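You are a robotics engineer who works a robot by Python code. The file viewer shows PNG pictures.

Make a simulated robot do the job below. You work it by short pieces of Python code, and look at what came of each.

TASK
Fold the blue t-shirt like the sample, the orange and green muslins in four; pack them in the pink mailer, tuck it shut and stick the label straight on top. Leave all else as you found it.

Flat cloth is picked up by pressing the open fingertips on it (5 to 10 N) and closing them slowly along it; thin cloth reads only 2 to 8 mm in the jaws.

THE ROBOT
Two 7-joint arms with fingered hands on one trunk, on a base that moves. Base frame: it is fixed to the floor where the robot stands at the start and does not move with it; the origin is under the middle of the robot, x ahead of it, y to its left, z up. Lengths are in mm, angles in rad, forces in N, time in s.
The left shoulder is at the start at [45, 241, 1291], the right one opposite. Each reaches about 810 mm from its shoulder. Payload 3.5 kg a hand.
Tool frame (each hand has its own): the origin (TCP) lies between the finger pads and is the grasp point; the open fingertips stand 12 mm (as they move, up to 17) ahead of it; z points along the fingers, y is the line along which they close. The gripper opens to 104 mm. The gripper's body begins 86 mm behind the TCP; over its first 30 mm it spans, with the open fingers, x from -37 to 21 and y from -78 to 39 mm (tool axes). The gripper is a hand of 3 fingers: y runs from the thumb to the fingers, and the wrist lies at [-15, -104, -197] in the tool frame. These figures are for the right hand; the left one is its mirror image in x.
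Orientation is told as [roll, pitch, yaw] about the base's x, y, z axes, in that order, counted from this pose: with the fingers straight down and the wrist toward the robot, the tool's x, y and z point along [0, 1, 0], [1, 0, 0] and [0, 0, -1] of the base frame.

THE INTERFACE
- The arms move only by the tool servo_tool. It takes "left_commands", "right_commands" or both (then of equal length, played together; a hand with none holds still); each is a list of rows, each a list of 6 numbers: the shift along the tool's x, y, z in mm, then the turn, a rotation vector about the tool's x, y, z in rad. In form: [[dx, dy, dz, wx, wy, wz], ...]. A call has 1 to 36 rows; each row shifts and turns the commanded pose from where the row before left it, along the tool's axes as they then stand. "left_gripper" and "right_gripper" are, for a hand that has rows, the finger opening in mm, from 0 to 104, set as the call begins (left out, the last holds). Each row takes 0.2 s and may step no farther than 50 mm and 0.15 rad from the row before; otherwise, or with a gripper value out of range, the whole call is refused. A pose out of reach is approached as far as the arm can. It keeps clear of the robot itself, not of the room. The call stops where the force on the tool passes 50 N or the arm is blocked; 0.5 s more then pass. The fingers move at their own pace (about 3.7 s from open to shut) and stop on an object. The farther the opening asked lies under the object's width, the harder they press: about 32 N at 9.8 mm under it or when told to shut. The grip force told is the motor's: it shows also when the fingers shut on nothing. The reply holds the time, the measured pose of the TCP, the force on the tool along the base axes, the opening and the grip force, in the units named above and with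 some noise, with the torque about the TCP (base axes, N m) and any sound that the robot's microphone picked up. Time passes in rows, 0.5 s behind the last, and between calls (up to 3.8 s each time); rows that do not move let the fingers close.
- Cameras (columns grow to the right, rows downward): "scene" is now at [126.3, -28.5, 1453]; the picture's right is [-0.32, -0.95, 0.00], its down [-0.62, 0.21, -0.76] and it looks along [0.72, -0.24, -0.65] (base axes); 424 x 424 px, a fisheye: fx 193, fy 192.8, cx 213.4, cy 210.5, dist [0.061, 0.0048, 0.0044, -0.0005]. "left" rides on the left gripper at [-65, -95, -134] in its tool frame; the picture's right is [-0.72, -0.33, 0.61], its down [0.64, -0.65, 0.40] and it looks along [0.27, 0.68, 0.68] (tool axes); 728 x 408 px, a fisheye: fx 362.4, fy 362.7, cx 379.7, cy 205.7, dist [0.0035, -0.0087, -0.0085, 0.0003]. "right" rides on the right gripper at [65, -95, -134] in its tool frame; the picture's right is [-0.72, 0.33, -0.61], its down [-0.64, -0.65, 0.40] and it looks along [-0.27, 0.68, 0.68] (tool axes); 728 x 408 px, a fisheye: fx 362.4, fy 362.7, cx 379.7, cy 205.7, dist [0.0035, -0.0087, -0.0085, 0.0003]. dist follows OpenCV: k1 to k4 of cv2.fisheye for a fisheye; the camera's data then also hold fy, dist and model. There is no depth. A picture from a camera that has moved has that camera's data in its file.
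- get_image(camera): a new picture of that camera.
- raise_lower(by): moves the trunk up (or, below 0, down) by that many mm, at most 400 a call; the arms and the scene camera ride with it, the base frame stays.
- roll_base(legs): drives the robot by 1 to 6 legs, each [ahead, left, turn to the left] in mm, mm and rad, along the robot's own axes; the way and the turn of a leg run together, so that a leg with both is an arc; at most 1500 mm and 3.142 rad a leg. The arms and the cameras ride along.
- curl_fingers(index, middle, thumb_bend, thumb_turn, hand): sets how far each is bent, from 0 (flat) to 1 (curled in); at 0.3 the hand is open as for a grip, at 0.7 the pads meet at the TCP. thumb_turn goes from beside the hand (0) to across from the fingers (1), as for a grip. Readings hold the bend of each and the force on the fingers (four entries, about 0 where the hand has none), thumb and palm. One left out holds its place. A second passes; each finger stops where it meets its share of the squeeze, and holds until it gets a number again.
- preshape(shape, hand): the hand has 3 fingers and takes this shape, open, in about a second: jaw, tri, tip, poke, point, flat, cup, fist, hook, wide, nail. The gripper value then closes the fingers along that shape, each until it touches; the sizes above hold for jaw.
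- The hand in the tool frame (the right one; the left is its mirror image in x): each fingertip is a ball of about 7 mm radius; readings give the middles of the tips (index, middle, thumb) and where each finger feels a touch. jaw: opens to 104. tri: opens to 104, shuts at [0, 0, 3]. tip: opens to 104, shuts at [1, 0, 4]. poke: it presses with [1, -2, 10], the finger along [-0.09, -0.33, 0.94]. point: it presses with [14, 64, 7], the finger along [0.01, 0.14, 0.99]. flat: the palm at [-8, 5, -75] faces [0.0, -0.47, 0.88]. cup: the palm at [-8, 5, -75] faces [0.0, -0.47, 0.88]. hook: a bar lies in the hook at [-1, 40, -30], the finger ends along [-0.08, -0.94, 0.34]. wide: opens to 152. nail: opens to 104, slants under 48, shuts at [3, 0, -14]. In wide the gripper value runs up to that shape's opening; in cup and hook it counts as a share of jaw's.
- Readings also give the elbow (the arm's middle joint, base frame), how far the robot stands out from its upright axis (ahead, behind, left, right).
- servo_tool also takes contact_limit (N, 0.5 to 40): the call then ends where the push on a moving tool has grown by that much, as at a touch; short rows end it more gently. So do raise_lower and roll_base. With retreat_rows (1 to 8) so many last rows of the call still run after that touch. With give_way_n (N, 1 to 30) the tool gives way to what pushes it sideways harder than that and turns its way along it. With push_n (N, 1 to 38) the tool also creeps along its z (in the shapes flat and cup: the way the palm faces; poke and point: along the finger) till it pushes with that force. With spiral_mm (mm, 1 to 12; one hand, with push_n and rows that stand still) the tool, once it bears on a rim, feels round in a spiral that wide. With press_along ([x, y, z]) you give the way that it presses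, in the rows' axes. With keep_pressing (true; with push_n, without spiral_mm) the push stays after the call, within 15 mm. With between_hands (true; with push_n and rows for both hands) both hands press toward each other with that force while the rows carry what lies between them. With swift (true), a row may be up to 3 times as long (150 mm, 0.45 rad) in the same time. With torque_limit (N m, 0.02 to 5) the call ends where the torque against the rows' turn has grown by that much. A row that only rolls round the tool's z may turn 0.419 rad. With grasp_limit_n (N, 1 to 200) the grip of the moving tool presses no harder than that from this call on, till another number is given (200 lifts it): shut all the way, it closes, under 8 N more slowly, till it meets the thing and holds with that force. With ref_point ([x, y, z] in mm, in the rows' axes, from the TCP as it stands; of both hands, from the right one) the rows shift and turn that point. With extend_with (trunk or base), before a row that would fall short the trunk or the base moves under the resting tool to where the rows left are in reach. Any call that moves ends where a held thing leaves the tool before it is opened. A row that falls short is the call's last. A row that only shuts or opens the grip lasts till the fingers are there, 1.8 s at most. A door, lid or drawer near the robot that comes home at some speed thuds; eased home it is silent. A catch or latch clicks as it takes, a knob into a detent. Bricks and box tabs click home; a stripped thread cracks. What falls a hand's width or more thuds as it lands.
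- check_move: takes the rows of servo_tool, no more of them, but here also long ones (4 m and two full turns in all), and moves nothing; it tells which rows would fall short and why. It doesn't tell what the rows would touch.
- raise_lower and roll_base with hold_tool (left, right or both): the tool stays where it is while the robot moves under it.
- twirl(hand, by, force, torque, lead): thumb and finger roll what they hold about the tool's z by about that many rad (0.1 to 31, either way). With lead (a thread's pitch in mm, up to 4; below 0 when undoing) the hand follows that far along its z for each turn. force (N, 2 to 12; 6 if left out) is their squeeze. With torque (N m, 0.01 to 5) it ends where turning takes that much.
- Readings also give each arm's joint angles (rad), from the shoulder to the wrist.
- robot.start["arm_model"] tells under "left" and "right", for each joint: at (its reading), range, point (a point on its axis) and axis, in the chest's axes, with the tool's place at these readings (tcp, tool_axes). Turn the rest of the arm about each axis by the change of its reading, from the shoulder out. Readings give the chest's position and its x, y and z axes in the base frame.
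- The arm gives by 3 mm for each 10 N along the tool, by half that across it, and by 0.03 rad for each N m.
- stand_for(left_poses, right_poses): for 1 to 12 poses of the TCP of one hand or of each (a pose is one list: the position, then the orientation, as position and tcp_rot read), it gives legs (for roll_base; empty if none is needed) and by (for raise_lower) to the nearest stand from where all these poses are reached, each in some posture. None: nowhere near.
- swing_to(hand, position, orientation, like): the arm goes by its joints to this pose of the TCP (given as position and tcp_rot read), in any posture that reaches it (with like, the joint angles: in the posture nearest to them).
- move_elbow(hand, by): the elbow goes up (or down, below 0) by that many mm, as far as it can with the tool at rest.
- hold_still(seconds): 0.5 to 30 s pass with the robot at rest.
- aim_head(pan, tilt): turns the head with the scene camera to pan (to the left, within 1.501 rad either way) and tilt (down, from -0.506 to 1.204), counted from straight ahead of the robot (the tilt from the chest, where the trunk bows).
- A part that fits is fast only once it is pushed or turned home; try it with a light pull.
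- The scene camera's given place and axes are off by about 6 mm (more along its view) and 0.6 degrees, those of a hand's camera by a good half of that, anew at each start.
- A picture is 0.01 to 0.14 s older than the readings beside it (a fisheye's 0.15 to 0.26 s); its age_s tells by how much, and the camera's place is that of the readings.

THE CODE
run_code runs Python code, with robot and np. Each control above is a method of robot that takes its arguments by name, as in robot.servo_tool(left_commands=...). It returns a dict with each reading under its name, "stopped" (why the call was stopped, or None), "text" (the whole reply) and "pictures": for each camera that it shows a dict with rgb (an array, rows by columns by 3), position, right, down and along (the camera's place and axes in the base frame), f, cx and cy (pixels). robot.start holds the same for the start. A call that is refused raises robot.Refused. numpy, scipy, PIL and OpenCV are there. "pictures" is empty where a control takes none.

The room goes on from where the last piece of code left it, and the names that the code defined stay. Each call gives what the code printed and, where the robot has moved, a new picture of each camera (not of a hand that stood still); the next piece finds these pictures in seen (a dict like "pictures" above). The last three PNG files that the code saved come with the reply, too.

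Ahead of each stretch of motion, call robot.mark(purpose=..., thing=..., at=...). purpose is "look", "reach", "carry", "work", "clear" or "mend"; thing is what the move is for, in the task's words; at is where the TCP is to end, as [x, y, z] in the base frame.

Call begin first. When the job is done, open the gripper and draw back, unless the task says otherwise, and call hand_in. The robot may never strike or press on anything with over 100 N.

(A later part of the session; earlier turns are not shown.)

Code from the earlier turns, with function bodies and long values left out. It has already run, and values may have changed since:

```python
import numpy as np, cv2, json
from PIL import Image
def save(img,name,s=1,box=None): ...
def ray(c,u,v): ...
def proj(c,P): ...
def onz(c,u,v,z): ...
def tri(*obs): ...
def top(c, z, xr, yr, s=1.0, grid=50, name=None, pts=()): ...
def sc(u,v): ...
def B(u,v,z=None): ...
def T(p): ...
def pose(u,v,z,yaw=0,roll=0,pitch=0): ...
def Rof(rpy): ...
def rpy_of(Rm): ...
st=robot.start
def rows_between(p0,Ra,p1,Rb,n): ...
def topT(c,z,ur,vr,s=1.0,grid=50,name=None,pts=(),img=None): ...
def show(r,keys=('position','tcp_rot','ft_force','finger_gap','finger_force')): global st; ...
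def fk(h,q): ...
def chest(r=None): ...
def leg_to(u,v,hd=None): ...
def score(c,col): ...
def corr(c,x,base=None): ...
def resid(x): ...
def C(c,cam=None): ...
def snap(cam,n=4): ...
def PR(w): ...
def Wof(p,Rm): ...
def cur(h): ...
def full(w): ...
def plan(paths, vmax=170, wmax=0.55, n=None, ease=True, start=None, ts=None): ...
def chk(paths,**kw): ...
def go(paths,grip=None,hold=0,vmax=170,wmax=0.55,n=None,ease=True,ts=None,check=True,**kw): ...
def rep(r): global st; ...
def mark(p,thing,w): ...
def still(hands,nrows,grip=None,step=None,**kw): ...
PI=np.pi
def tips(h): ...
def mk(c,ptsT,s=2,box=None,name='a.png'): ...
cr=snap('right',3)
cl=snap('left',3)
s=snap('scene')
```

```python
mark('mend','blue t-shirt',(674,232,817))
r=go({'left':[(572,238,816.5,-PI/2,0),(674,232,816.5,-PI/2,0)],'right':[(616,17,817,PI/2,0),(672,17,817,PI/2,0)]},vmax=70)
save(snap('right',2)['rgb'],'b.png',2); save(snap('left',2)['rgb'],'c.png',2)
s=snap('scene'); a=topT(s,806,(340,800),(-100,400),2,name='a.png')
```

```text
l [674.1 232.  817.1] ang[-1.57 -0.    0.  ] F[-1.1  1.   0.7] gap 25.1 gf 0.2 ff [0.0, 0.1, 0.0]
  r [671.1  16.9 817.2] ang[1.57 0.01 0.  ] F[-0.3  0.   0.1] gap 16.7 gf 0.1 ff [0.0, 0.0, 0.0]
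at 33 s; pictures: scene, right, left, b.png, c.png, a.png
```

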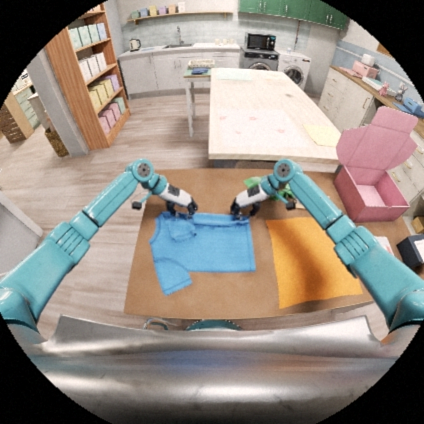

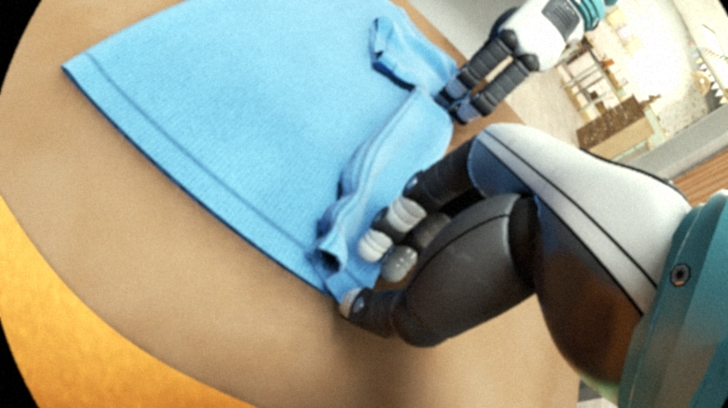

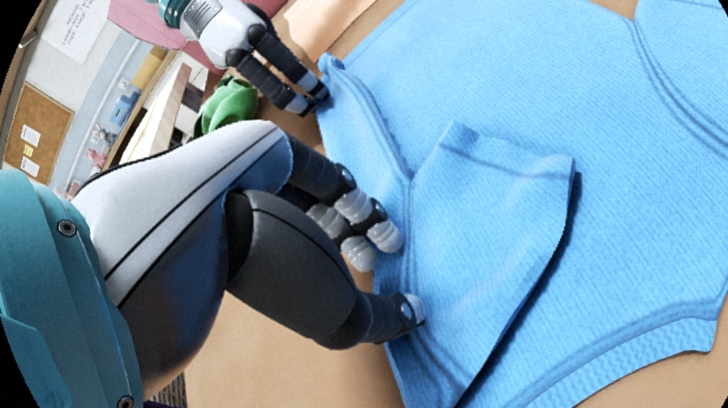

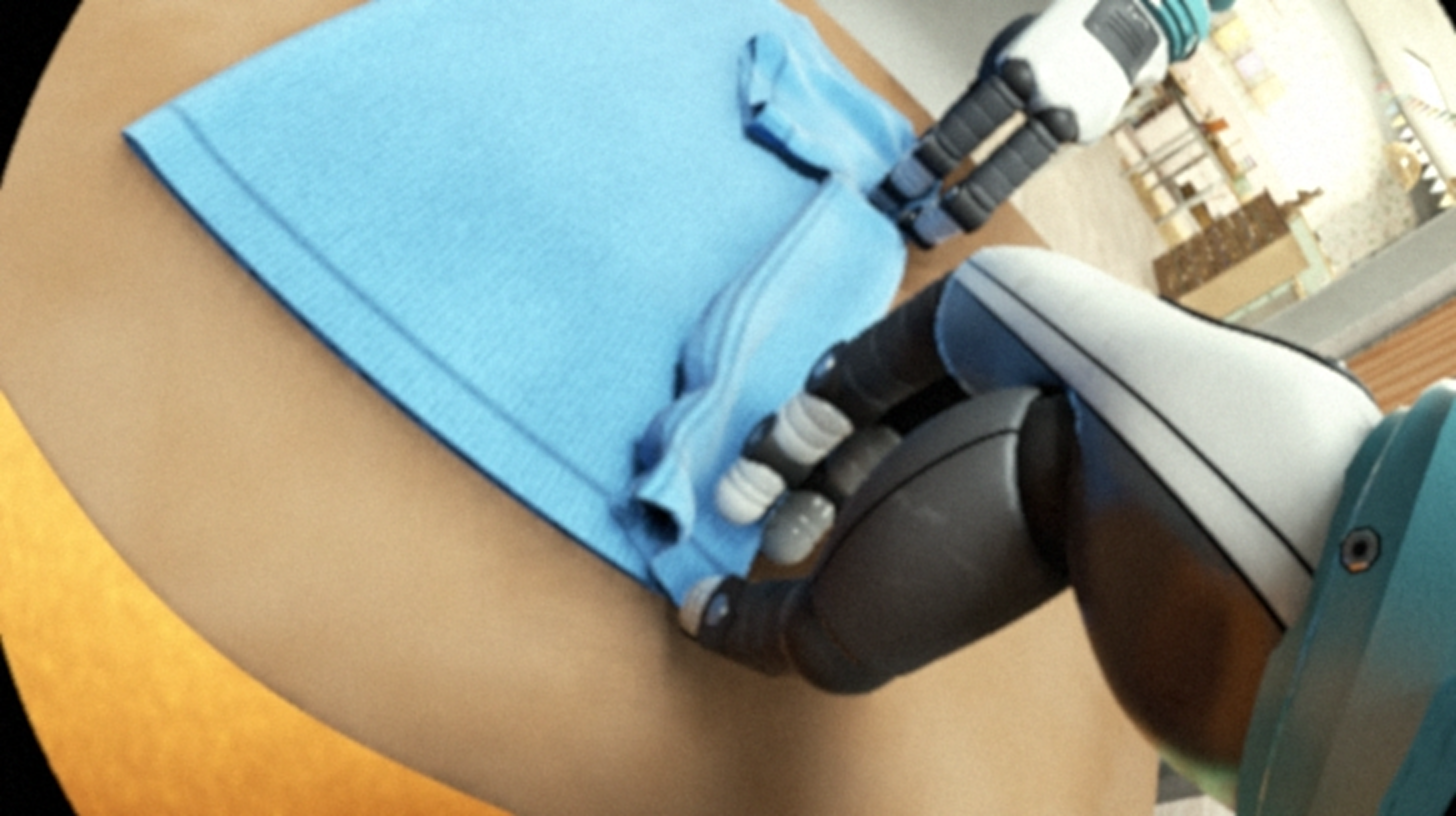

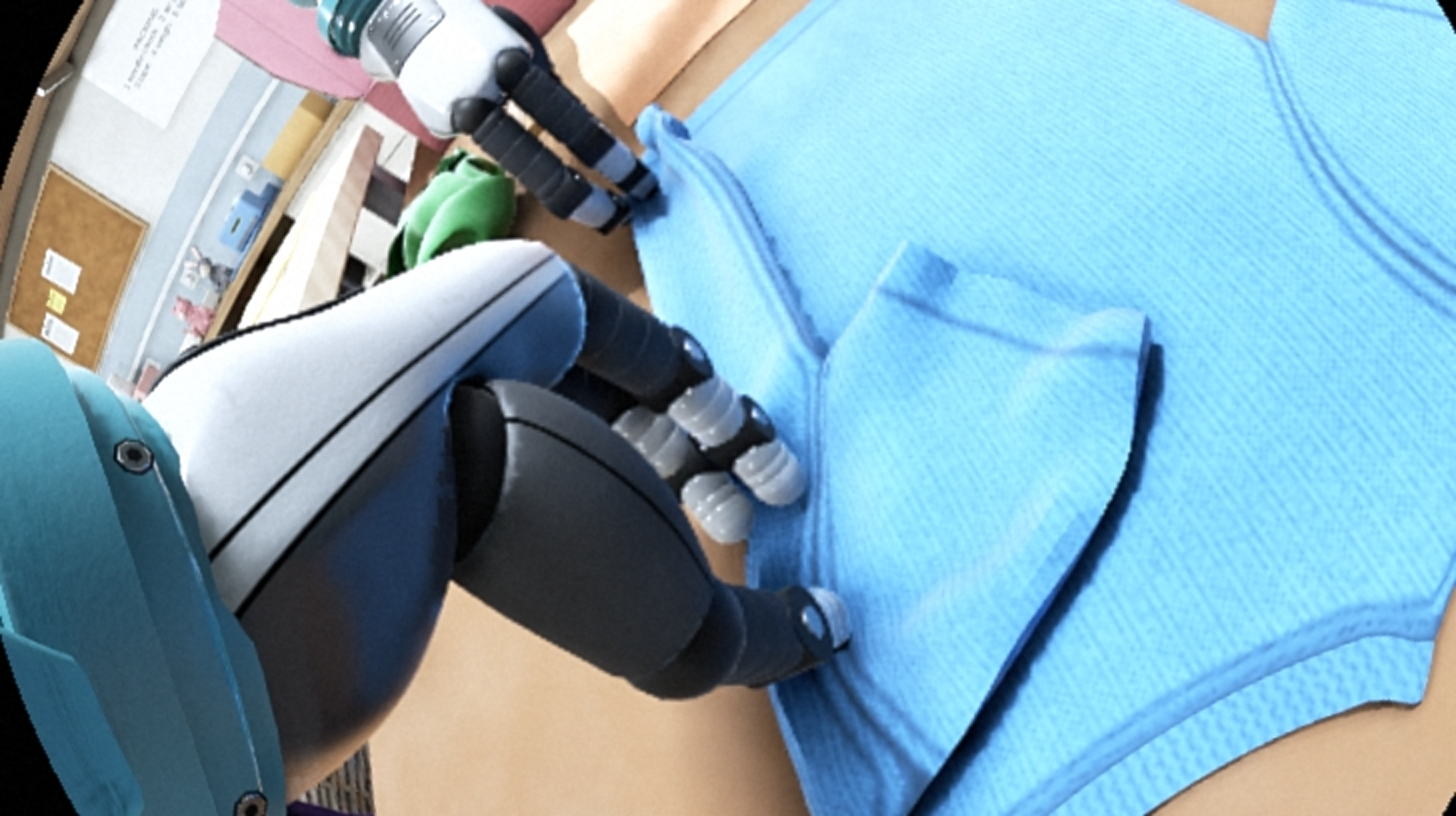

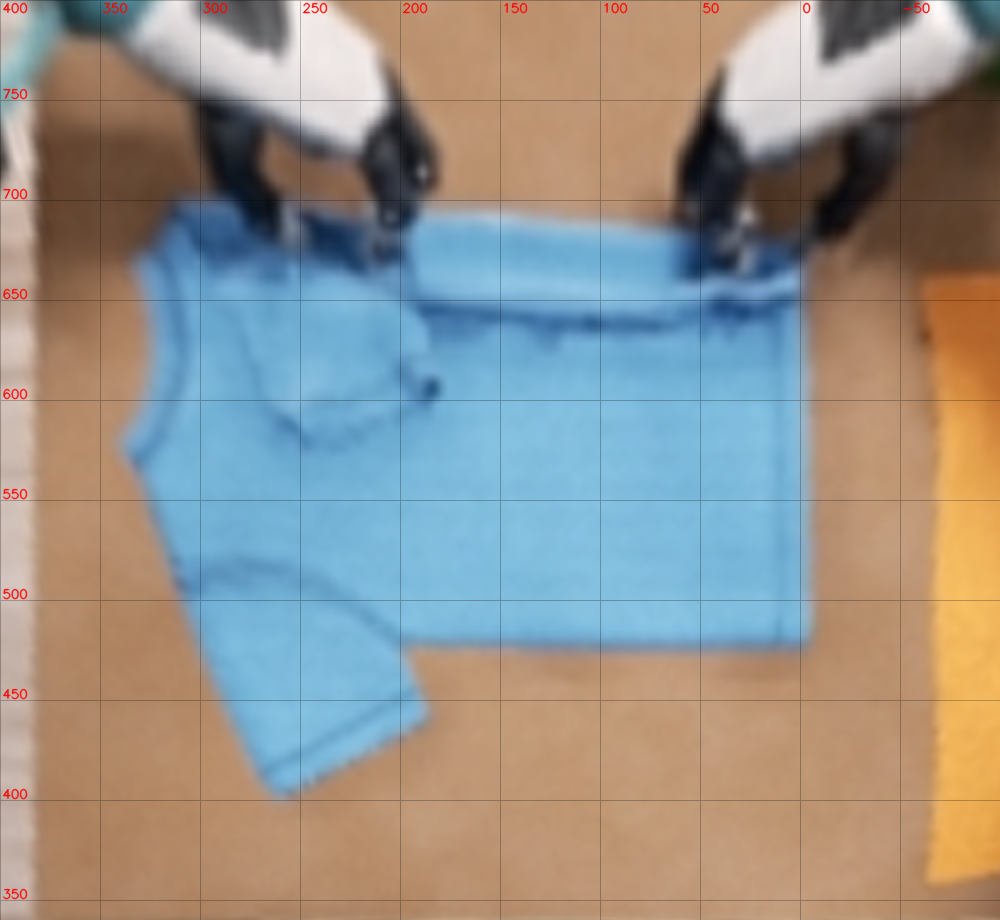

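```python
mark('reach','blue t-shirt',(430,228,835))
r=go({'left':[(672,232,845,-PI/2,0),(620,232,875,-PI/2,0)],'right':[(670,17,845,PI/2,0),(625,17,875,PI/2,0)]},vmax=170)
rep(robot.preshape(shape='tip',hand='left')); rep(robot.preshape(shape='tip',hand='right'))
print(st['left_fingertips'],st['right_fingertips'])
s=snap('scene'); a=topT(s,805,(340,800),(-100,400),2,name='a.png')
for yl,tv0,tv1 in[(-1.06,0,.65),(-1.2,-.2,.65),(-1.35,-.25,.6)]:
    print(yl,tv0,tv1)
    chk({'left':[(428,228,840,yl,tv0),(428,228,813,yl,tv0),(460,228,890,yl,tv0/2),(545,228,925,yl,tv1/3),(650,228,830,yl,tv1)],
     'right':[(481,14,840,PI/2,-.5),(481,14,813,PI/2,-.5),(500,25,845,PI/2,0),(535,25,858,PI/2,.4),(578,25,825,PI/2,.9)]})
```

```text
l [619.4 232.7 874.8] ang[-1.57 -0.   -0.  ] F[-0.7  0.6  0.3] gap 25.1 gf 0.0 ff [0.0, 0.0, 0.0]
  r [624.4  17.2 874.7] ang[ 1.56  0.   -0.  ] F[ 0.   0.1 -0.3] gap 16.7 gf 0.1 ff [0.0, 0.0, 0.0]
  l [619.9 232.6 874.8] ang[-1.57 -0.   -0.  ] F[-0.1  1.1 -0.3] gap 98.4 gf 0.0 ff [0.0, 0.1, 0.0]
  r [624.8  17.2 874.6] ang[ 1.56 -0.   -0.  ] F[ 0.1 -0.  -0.2] gap 16.7 gf 0.0 ff [0.1, 0.1, 0.0]
  l [619.8 232.5 874.8] ang[-1.57 -0.   -0.  ] F[-0.4  0.8 -0.2] gap 98.4 gf 0.0 ff [0.0, 0.0, 0.0]
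  r [624.9  17.3 874.7] ang[ 1.56 -0.   -0.  ] F[0.2 0.1 0. ] gap 96.1 gf 0.0 ff [0.0, 0.0, 0.0]
[[0.6, 57.7, 3.7], [8.4, -3.1, -47.3], [-0.5, -58.6, 2.4]] [[0.1, 57.3, 2.4], [-9.2, -3.5, -45.0], [0.1, -57.6, 1.6]]
-1.06 0 0.65
left 22 every row is in reach
right 22 right hand would fall short: row 22 (row 22: the arm is stretched; short by 6.0 mm and 0.035 rad; the last pose is in reach with the trunk moved by -100.0 mm; with extend_with the robot looks for a place from which the rows are in reach)
-1.2 -0.2 0.65
left 22 every row is in reach
right 22 right hand would fall short: row 22 (row 22: the arm is stretched; short by 6.0 mm and 0.035 rad; the last pose is in reach with the trunk moved by -100.0 mm; with extend_with the robot looks for a place from which the rows are in reach)
-1.35 -0.25 0.6
left 22 every row is in reach
right 22 right hand would fall short: row 22 (row 22: the arm is stretched; short by 6.0 mm and 0.035 rad; the last pose is in reach with the trunk moved by -100.0 mm; with extend_with the robot looks for a place from which the rows are in reach)
at 38 s; pictures: scene, right, left, a.png
```

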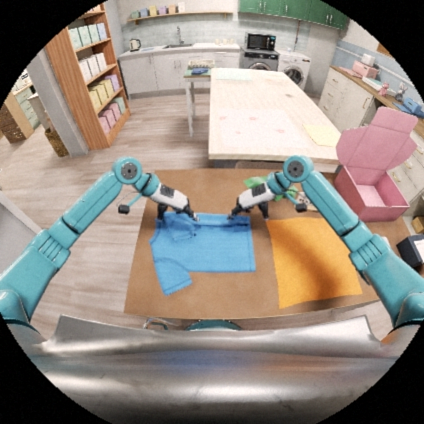

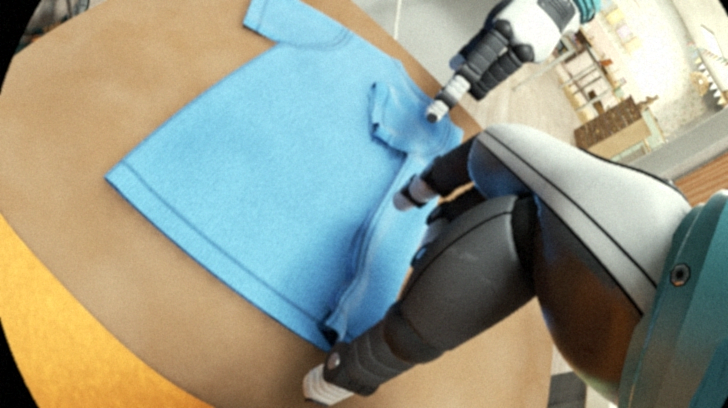

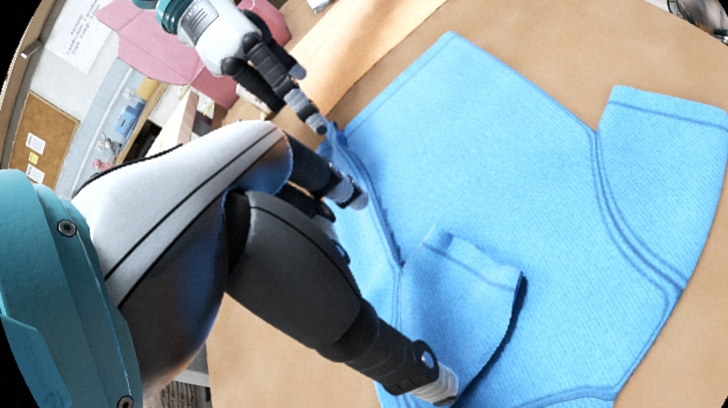

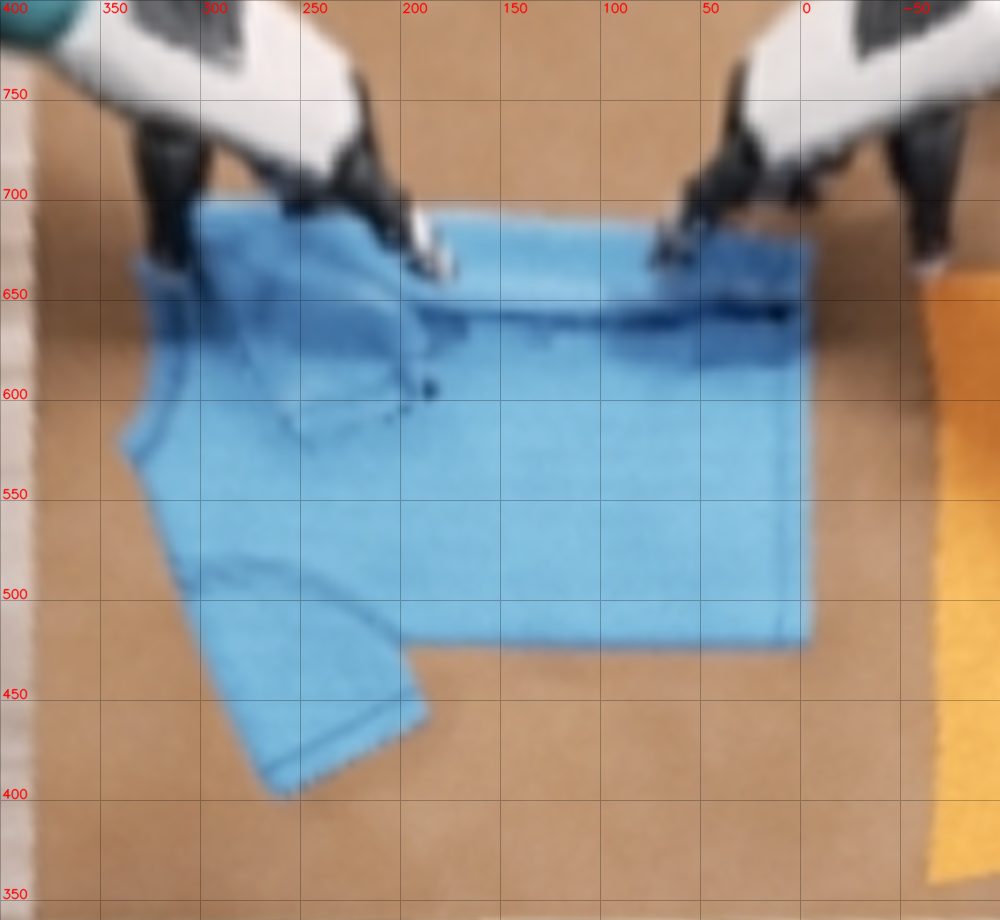

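```python
def back(w,d):
    w=full(w).copy(); p,Rm=PR(w); w[:3]=T(p-d*Rm[:,2]); return w
gl=(423,235,812.5,-1.1,-.2,.1); gr=(481,17,811.7,PI/2,-.5,0)
mark('reach','blue t-shirt',gl)
r=go({'left':[back(gl,55),back(gl,12)],'right':[back(gr,55),back(gr,12)]},grip={'left':22,'right':22},vmax=120,hold=2)
def view(h,name,z=803,s=2,extra=()):
    c=snap(h,2); tp=tips(h); p,Rm=PR(cur(h)); zd=T(Rm[:,2])
    pts=[tp[0],tp[2]] if st[h+'_shape'] in('tip','nail') else list(tp)
    land=[q+zd*(z+7-q[2])/zd[2]-np.array([0,0,7]) for q in pts]
    mk(c,land+list(extra),s=s,name=name); print(h,'lands',np.round(land,1).tolist()); return c
cl=view('left','a.png'); cr=view('right','b.png')
```

```text
left hand would fall short: row 7, 8, 9 (row 7: joint 4 at its end (1 is at the shoulder); short by 14.0 mm and 0.035 rad; another posture of the arm reaches the last pose; with extend_with the robot looks for a place from which the rows are in reach)
left fingertips at the last pose, as now bent (base frame): [[349.0, 334.0, 822.0], [301.0, 374.0, 872.0], [261.0, 411.0, 823.0]]
right fingertips at the last pose, as now bent (base frame): [[416.0, 244.0, 821.0], [424.0, 180.0, 868.0], [459.0, 135.0, 821.0]]
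Traceback (most recent call last):
  File "code25", line 6, in <module>
    r=go({'left':[back(gl,55),back(gl,12)],'right':[back(gr,55),back(gr,12)]},grip={'left':22,'right':22},vmax=120,hold=2)
  File "code12", line 48, in go
    if 'fall short' in t: print(t); raise RuntimeError('not in reach')
                                    ^^^^^^^^^^^^^^^^^^^^^^^^^^^^^^^^^^
RuntimeError: not in reach
at 38 s; pictures: scene
```

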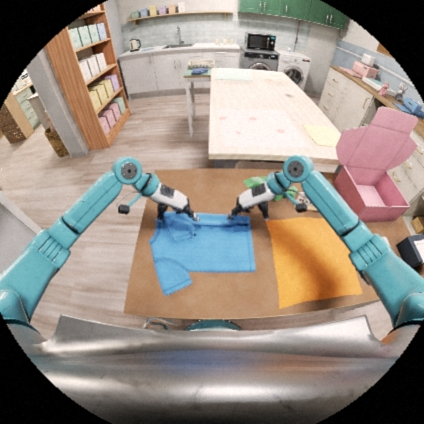

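```python
gl=(423,235,812.5,-1.1,-.1,.05)
mark('reach','blue t-shirt',gl)
r=go({'left':[(460,235,845,-1.2,-.05,.02),back(gl,12)],'right':[back(gr,45),back(gr,12)]},grip={'left':22,'right':22},vmax=100,hold=1)
def view(h,name,z=803,s=2,extra=()):
    c=snap(h,2); tp=tips(h); p,Rm=PR(cur(h)); zd=T(Rm[:,2])
    pts=[tp[0],tp[2]] if st[h+'_shape'] in('tip','nail') else list(tp)
    land=[q+zd*(z+7-q[2])/zd[2]-np.array([0,0,7]) for q in pts]
    mk(c,land+list(extra),s=s,name=name); print(h,'lands',np.round(land,1).tolist()); return c
cl=view('left','a.png'); cr=view('right','b.png'); print(st['left_fingertips'],st['right_fingertips'])
```

```text
l [421.3 234.9 824.9] ang[-1.1  -0.09  0.05] F[-0.9 -0.1 -0.1] gap 23.6 gf 0.0 ff [0.1, 0.1, 0.0]
  r [475.6  17.1 822.7] ang[ 1.57 -0.5   0.  ] F[ 0.4 -0.8  0. ] gap 23.2 gf 0.0 ff [0.0, 0.1, 0.0]
left lands [[430.9, 219.8, 803.0], [414.5, 251.9, 803.0]]
right lands [[482.0, 34.3, 803.0], [483.6, -2.2, 803.0]]
[[0.2, 17.8, 4.0], [8.4, -3.1, -47.3], [0.1, -18.2, 2.9]] [[0.5, 17.2, 4.1], [-8.8, -4.4, -46.6], [-1.0, -19.3, 2.8]]
at 42 s; pictures: scene, right, left, a.png, b.png
```

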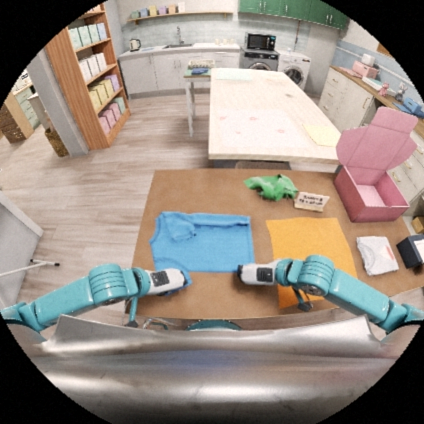

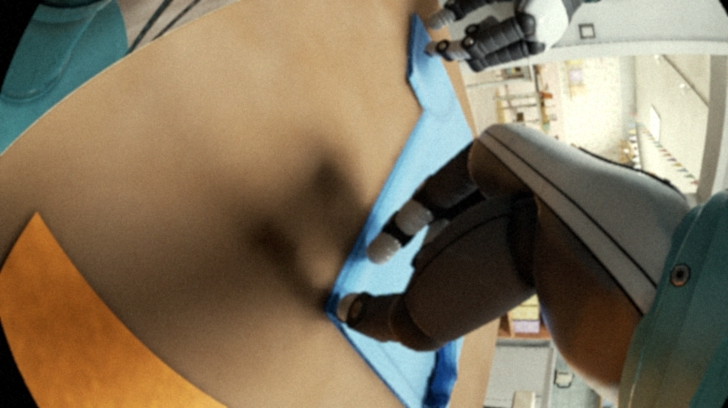

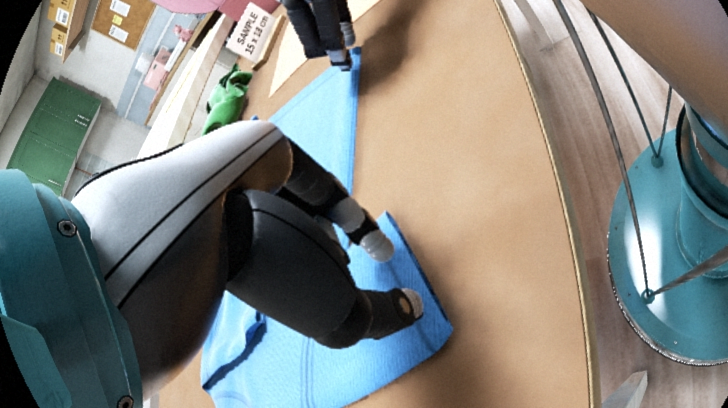

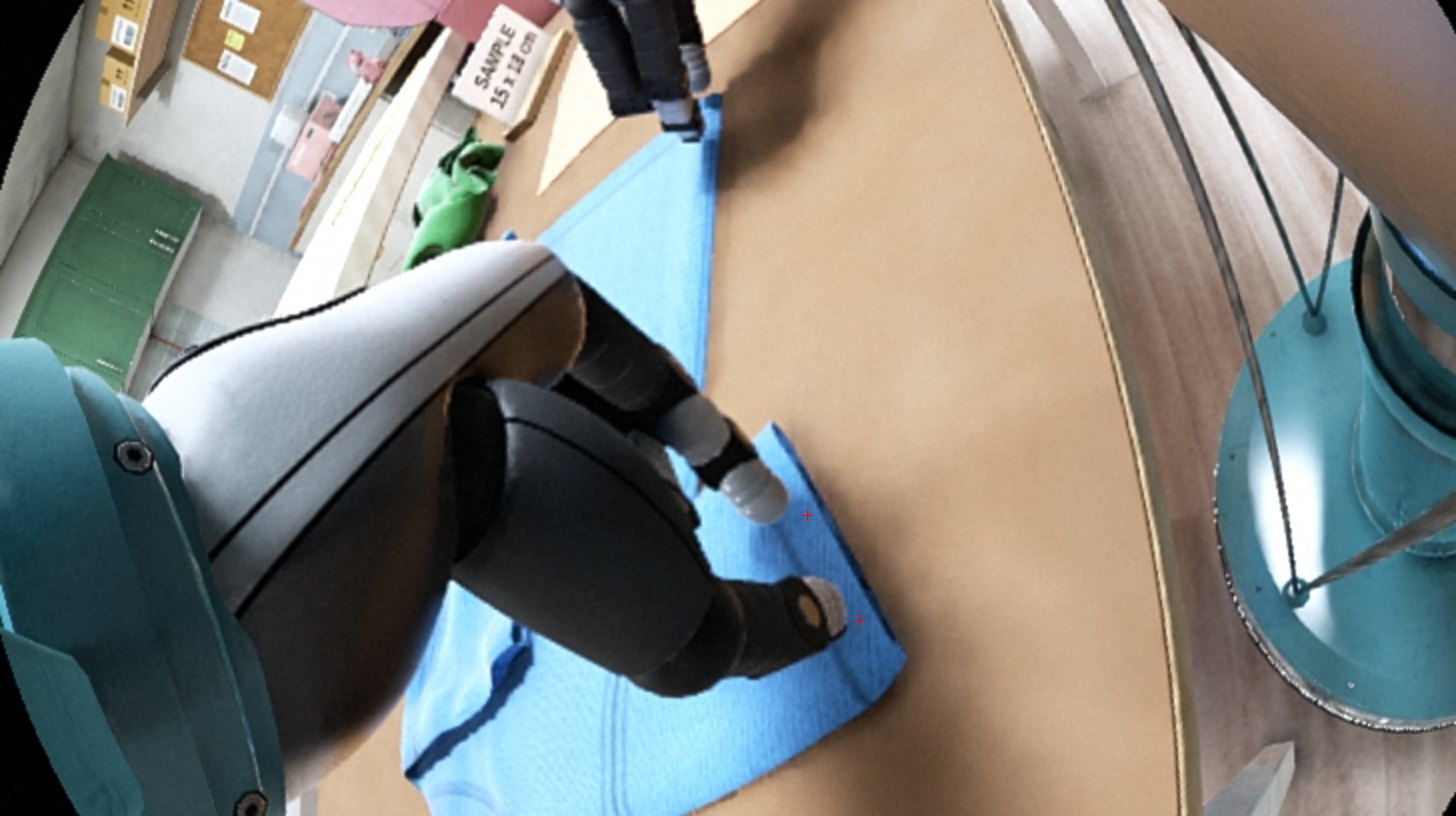

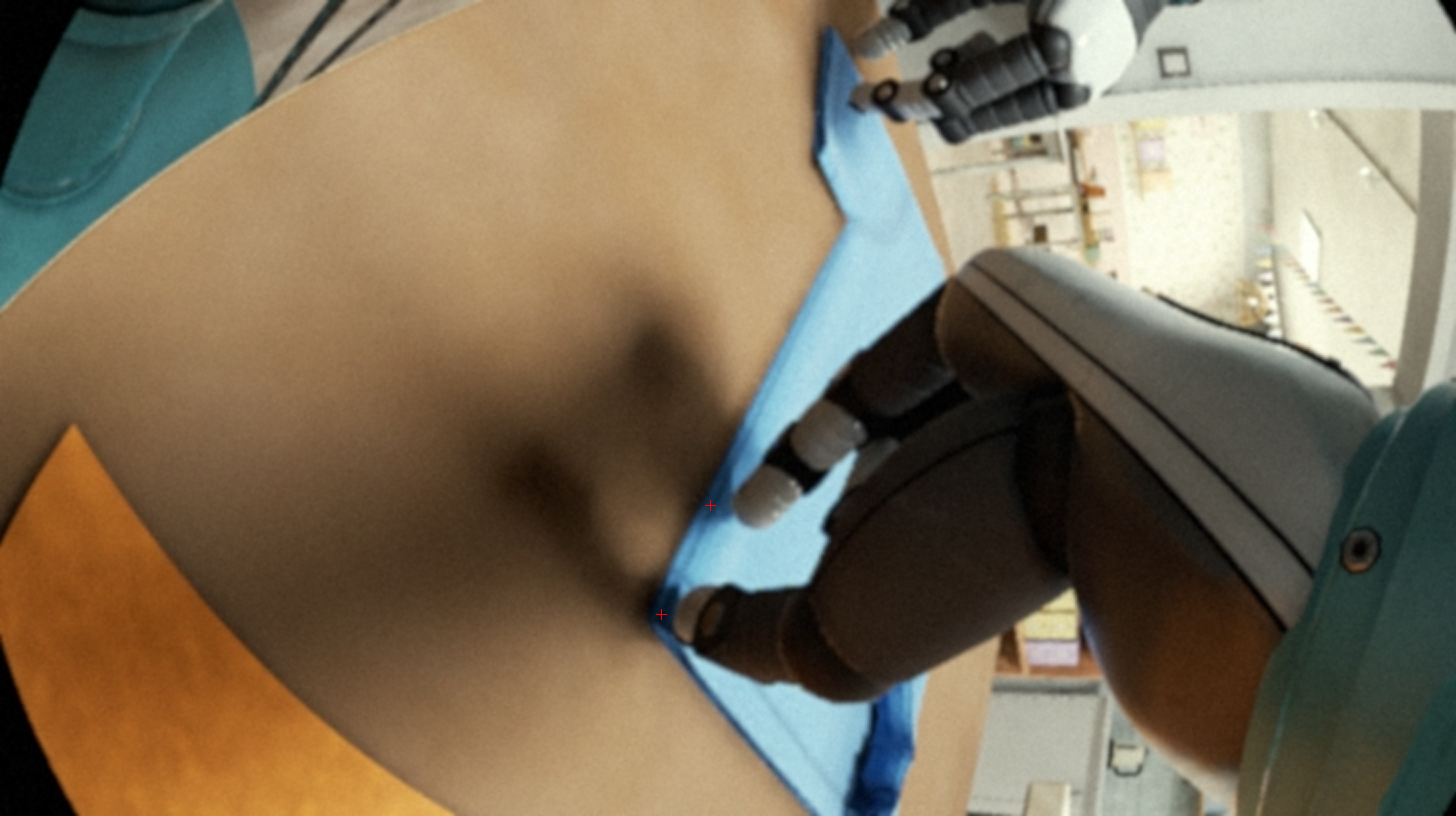

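```python
r=still(['left','right'],7,step={'right':[[0,1.5,2,0,0,0]]*2,'left':[[0,0,2,0,0,0]]*2},push_n=6)
r=still(['left','right'],7,grip={'left':0,'right':0},step={'right':[[0,2.5,0,0,0,0]]*4},push_n=6,grasp_limit_n=15)
print(st['left_fingertips'],st['right_fingertips'])
mark('work','blue t-shirt',(455,235,880))
r=go({'left':[(428,235,842,-1.1,0,0),(458,235,880,-1.1,0.1,0)],'right':[(485,28,830,PI/2,-.3),(500,28,848,PI/2,0)]},vmax=90)
s=snap('scene'); a=topT(s,805,(340,800),(-100,400),2,name='a.png')
save(snap('right',2)['rgb'],'b.png',2); save(snap('left',2)['rgb'],'c.png',2)
```

```text
l [422.5 234.8 813. ] ang[-1.1  -0.1   0.05] F[-0.6  0.4  7.1] gap 20.9 gf 0.2 ff [0.0, 0.1, 0.0]
  r [481.4  20.5 812.9] ang[ 1.57 -0.5   0.  ] F[-1.7 -2.   7.4] gap 18.2 gf 0.1 ff [1.1, 0.0, 3.1]
  l [422.7 234.5 813.3] ang[-1.1  -0.1   0.05] F[-0.5 -0.7  4.1] gap 0.0 gf 15.1 ff [0.1, 0.0, 0.1]
  r [483.1  30.7 813.6] ang[ 1.56 -0.5   0.01] F[ 1.4 -1.1  6. ] gap 0.0 gf 14.8 ff [3.3, 0.0, 0.0]
[[-1.6, 6.3, 5.6], [9.3, -2.9, -52.0], [0.3, -7.1, 2.8]] [[2.0, 5.1, 5.4], [-8.8, -4.5, -54.5], [-1.4, -7.8, 3.9]]
  l [457.8 235.9 877.9] ang[-1.1  0.1  0. ] F[-0.9  0.1  0.7] gap 0.0 gf 14.9 ff [0.0, 0.1, 0.0]
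  r [498.9  26.7 843.4] ang[ 1.57  0.01 -0.01] F[ 0.1  0.2 -0.2] gap 0.0 gf 7.0 ff [0.0, 0.0, 0.1]
at 49 s; pictures: scene, right, left, a.png, b.png, c.png
```

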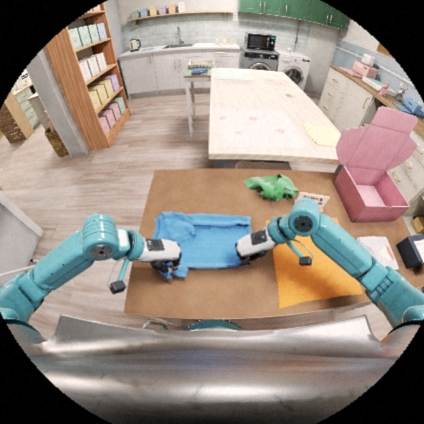

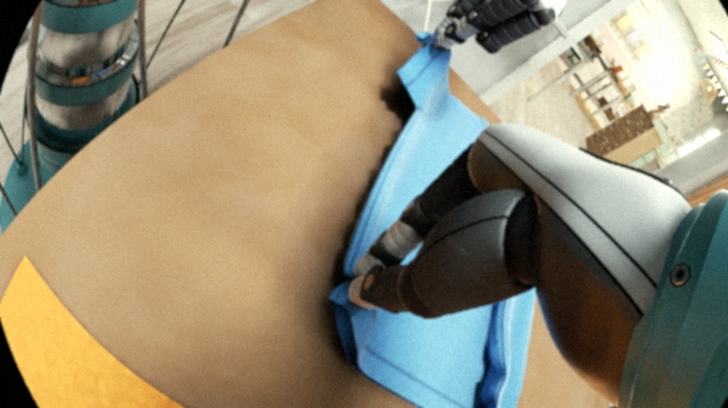

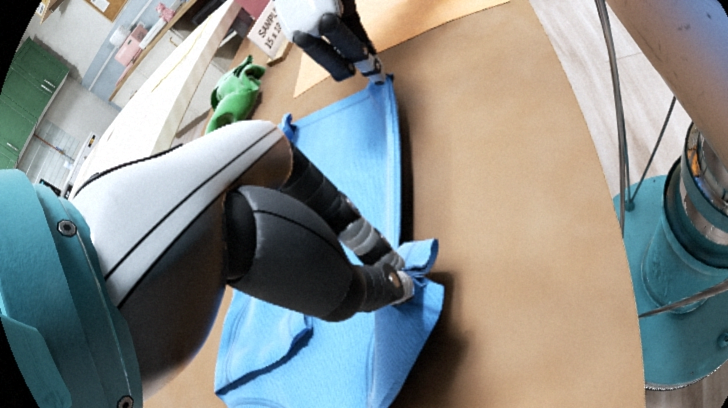

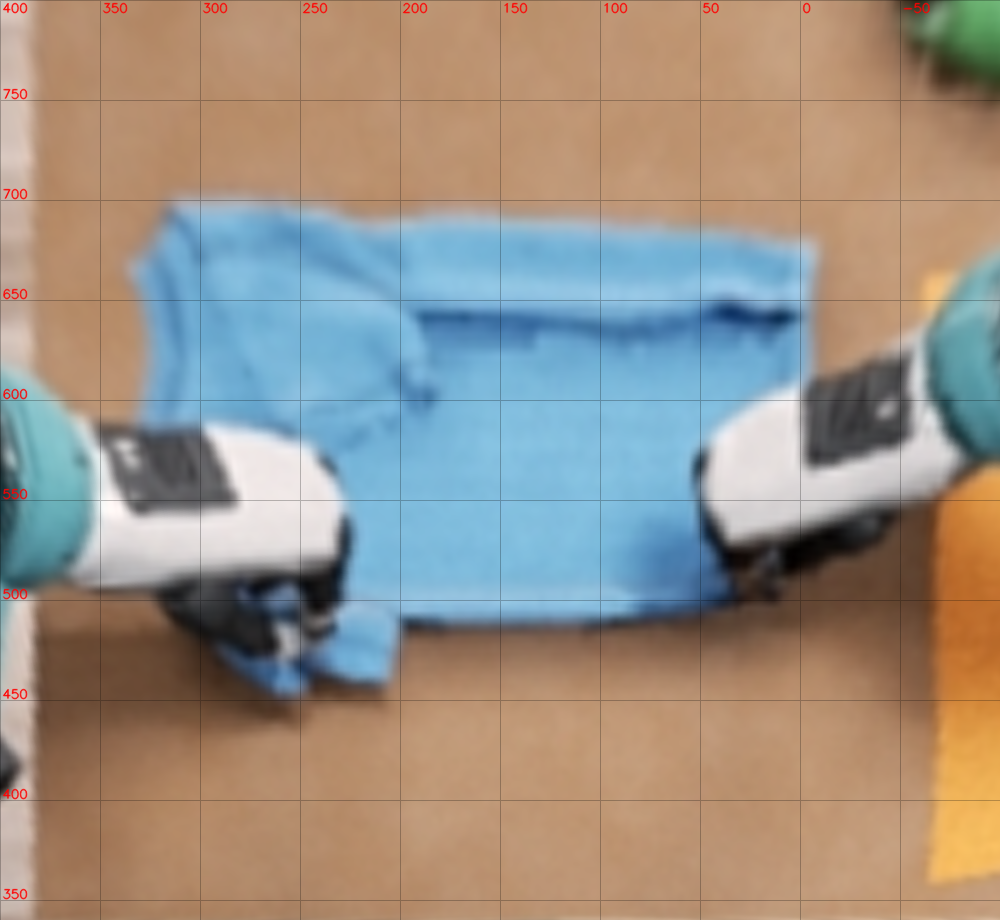

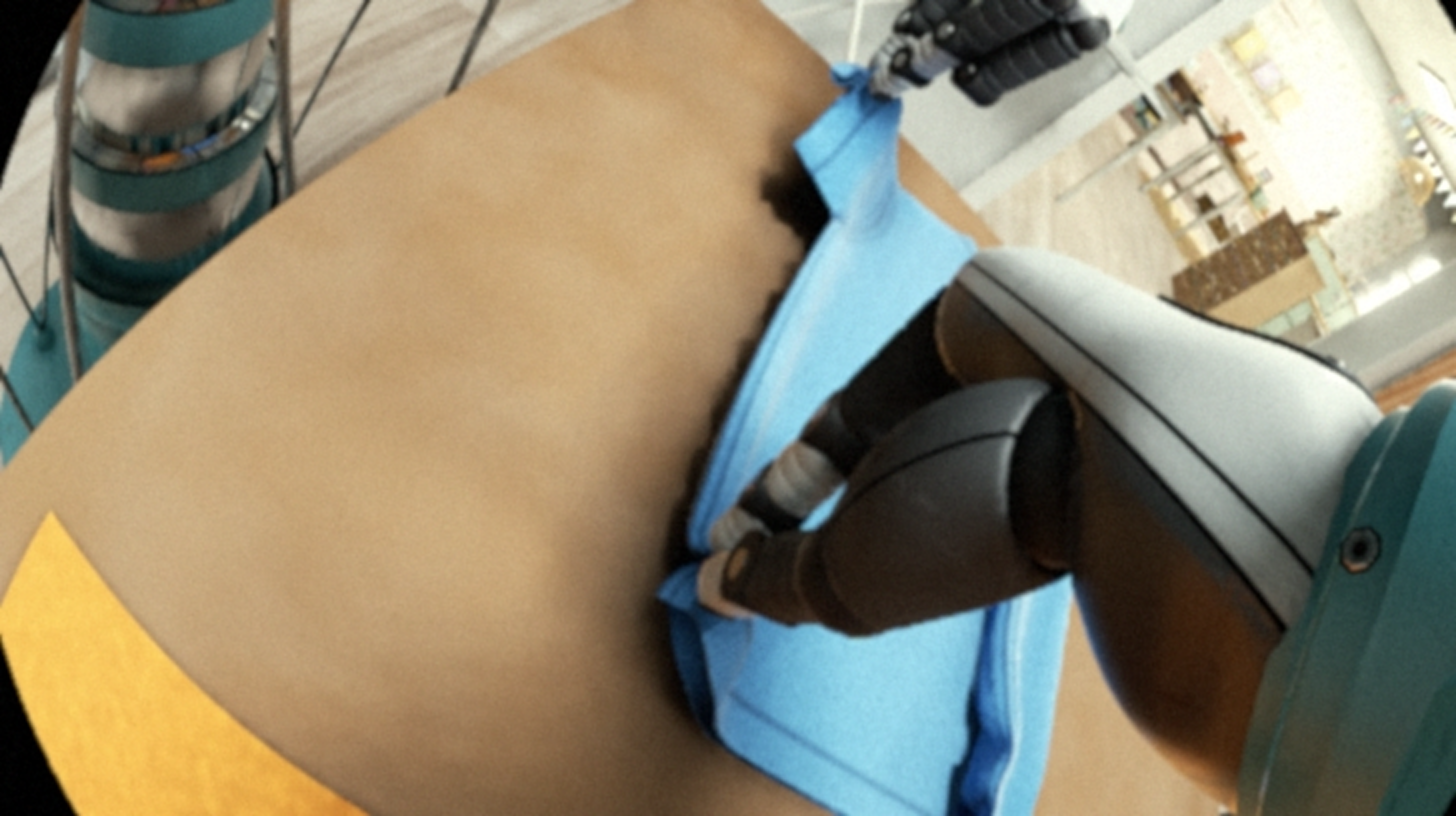

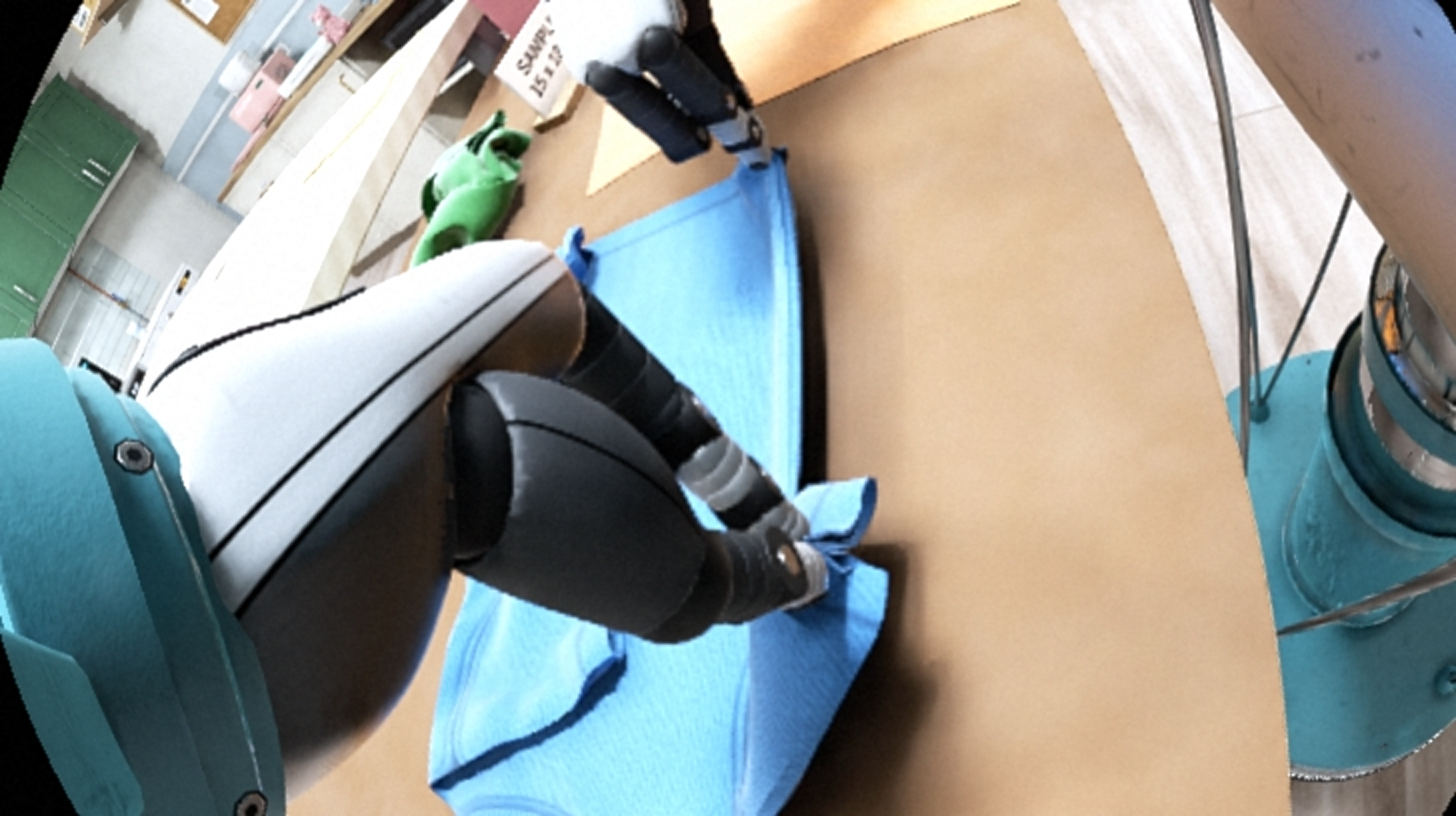

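```python
mark('work','blue t-shirt',(652,236,832))
r=go({'left':[(545,236,918,-1.1,0.3,0),(618,236,890,-1.1,0.52,0),(652,236,832,-1.1,0.65,0)],'right':[(530,26,855,PI/2,.3),(560,25,845,PI/2,.6),(576,24,823,PI/2,.82)]},vmax=110)
s=snap('scene'); a=topT(s,808,(340,800),(-100,400),2,name='a.png')
save(snap('right',2)['rgb'],'b.png',2); save(snap('left',2)['rgb'],'c.png',2)
```

```text
l [652.5 235.9 832.6] ang[-1.1   0.65  0.  ] F[-0.6 -0.7  2.6] gap 0.0 gf 15.2 ff [0.1, 0.0, 0.0]
  r [576.   23.7 823.7] ang[1.57 0.81 0.  ] F[-0.8  1.7 -0.8] gap 0.0 gf 14.2 ff [0.0, 0.0, 0.0]
at 54 s; pictures: scene, right, left, a.png, b.png, c.png
```

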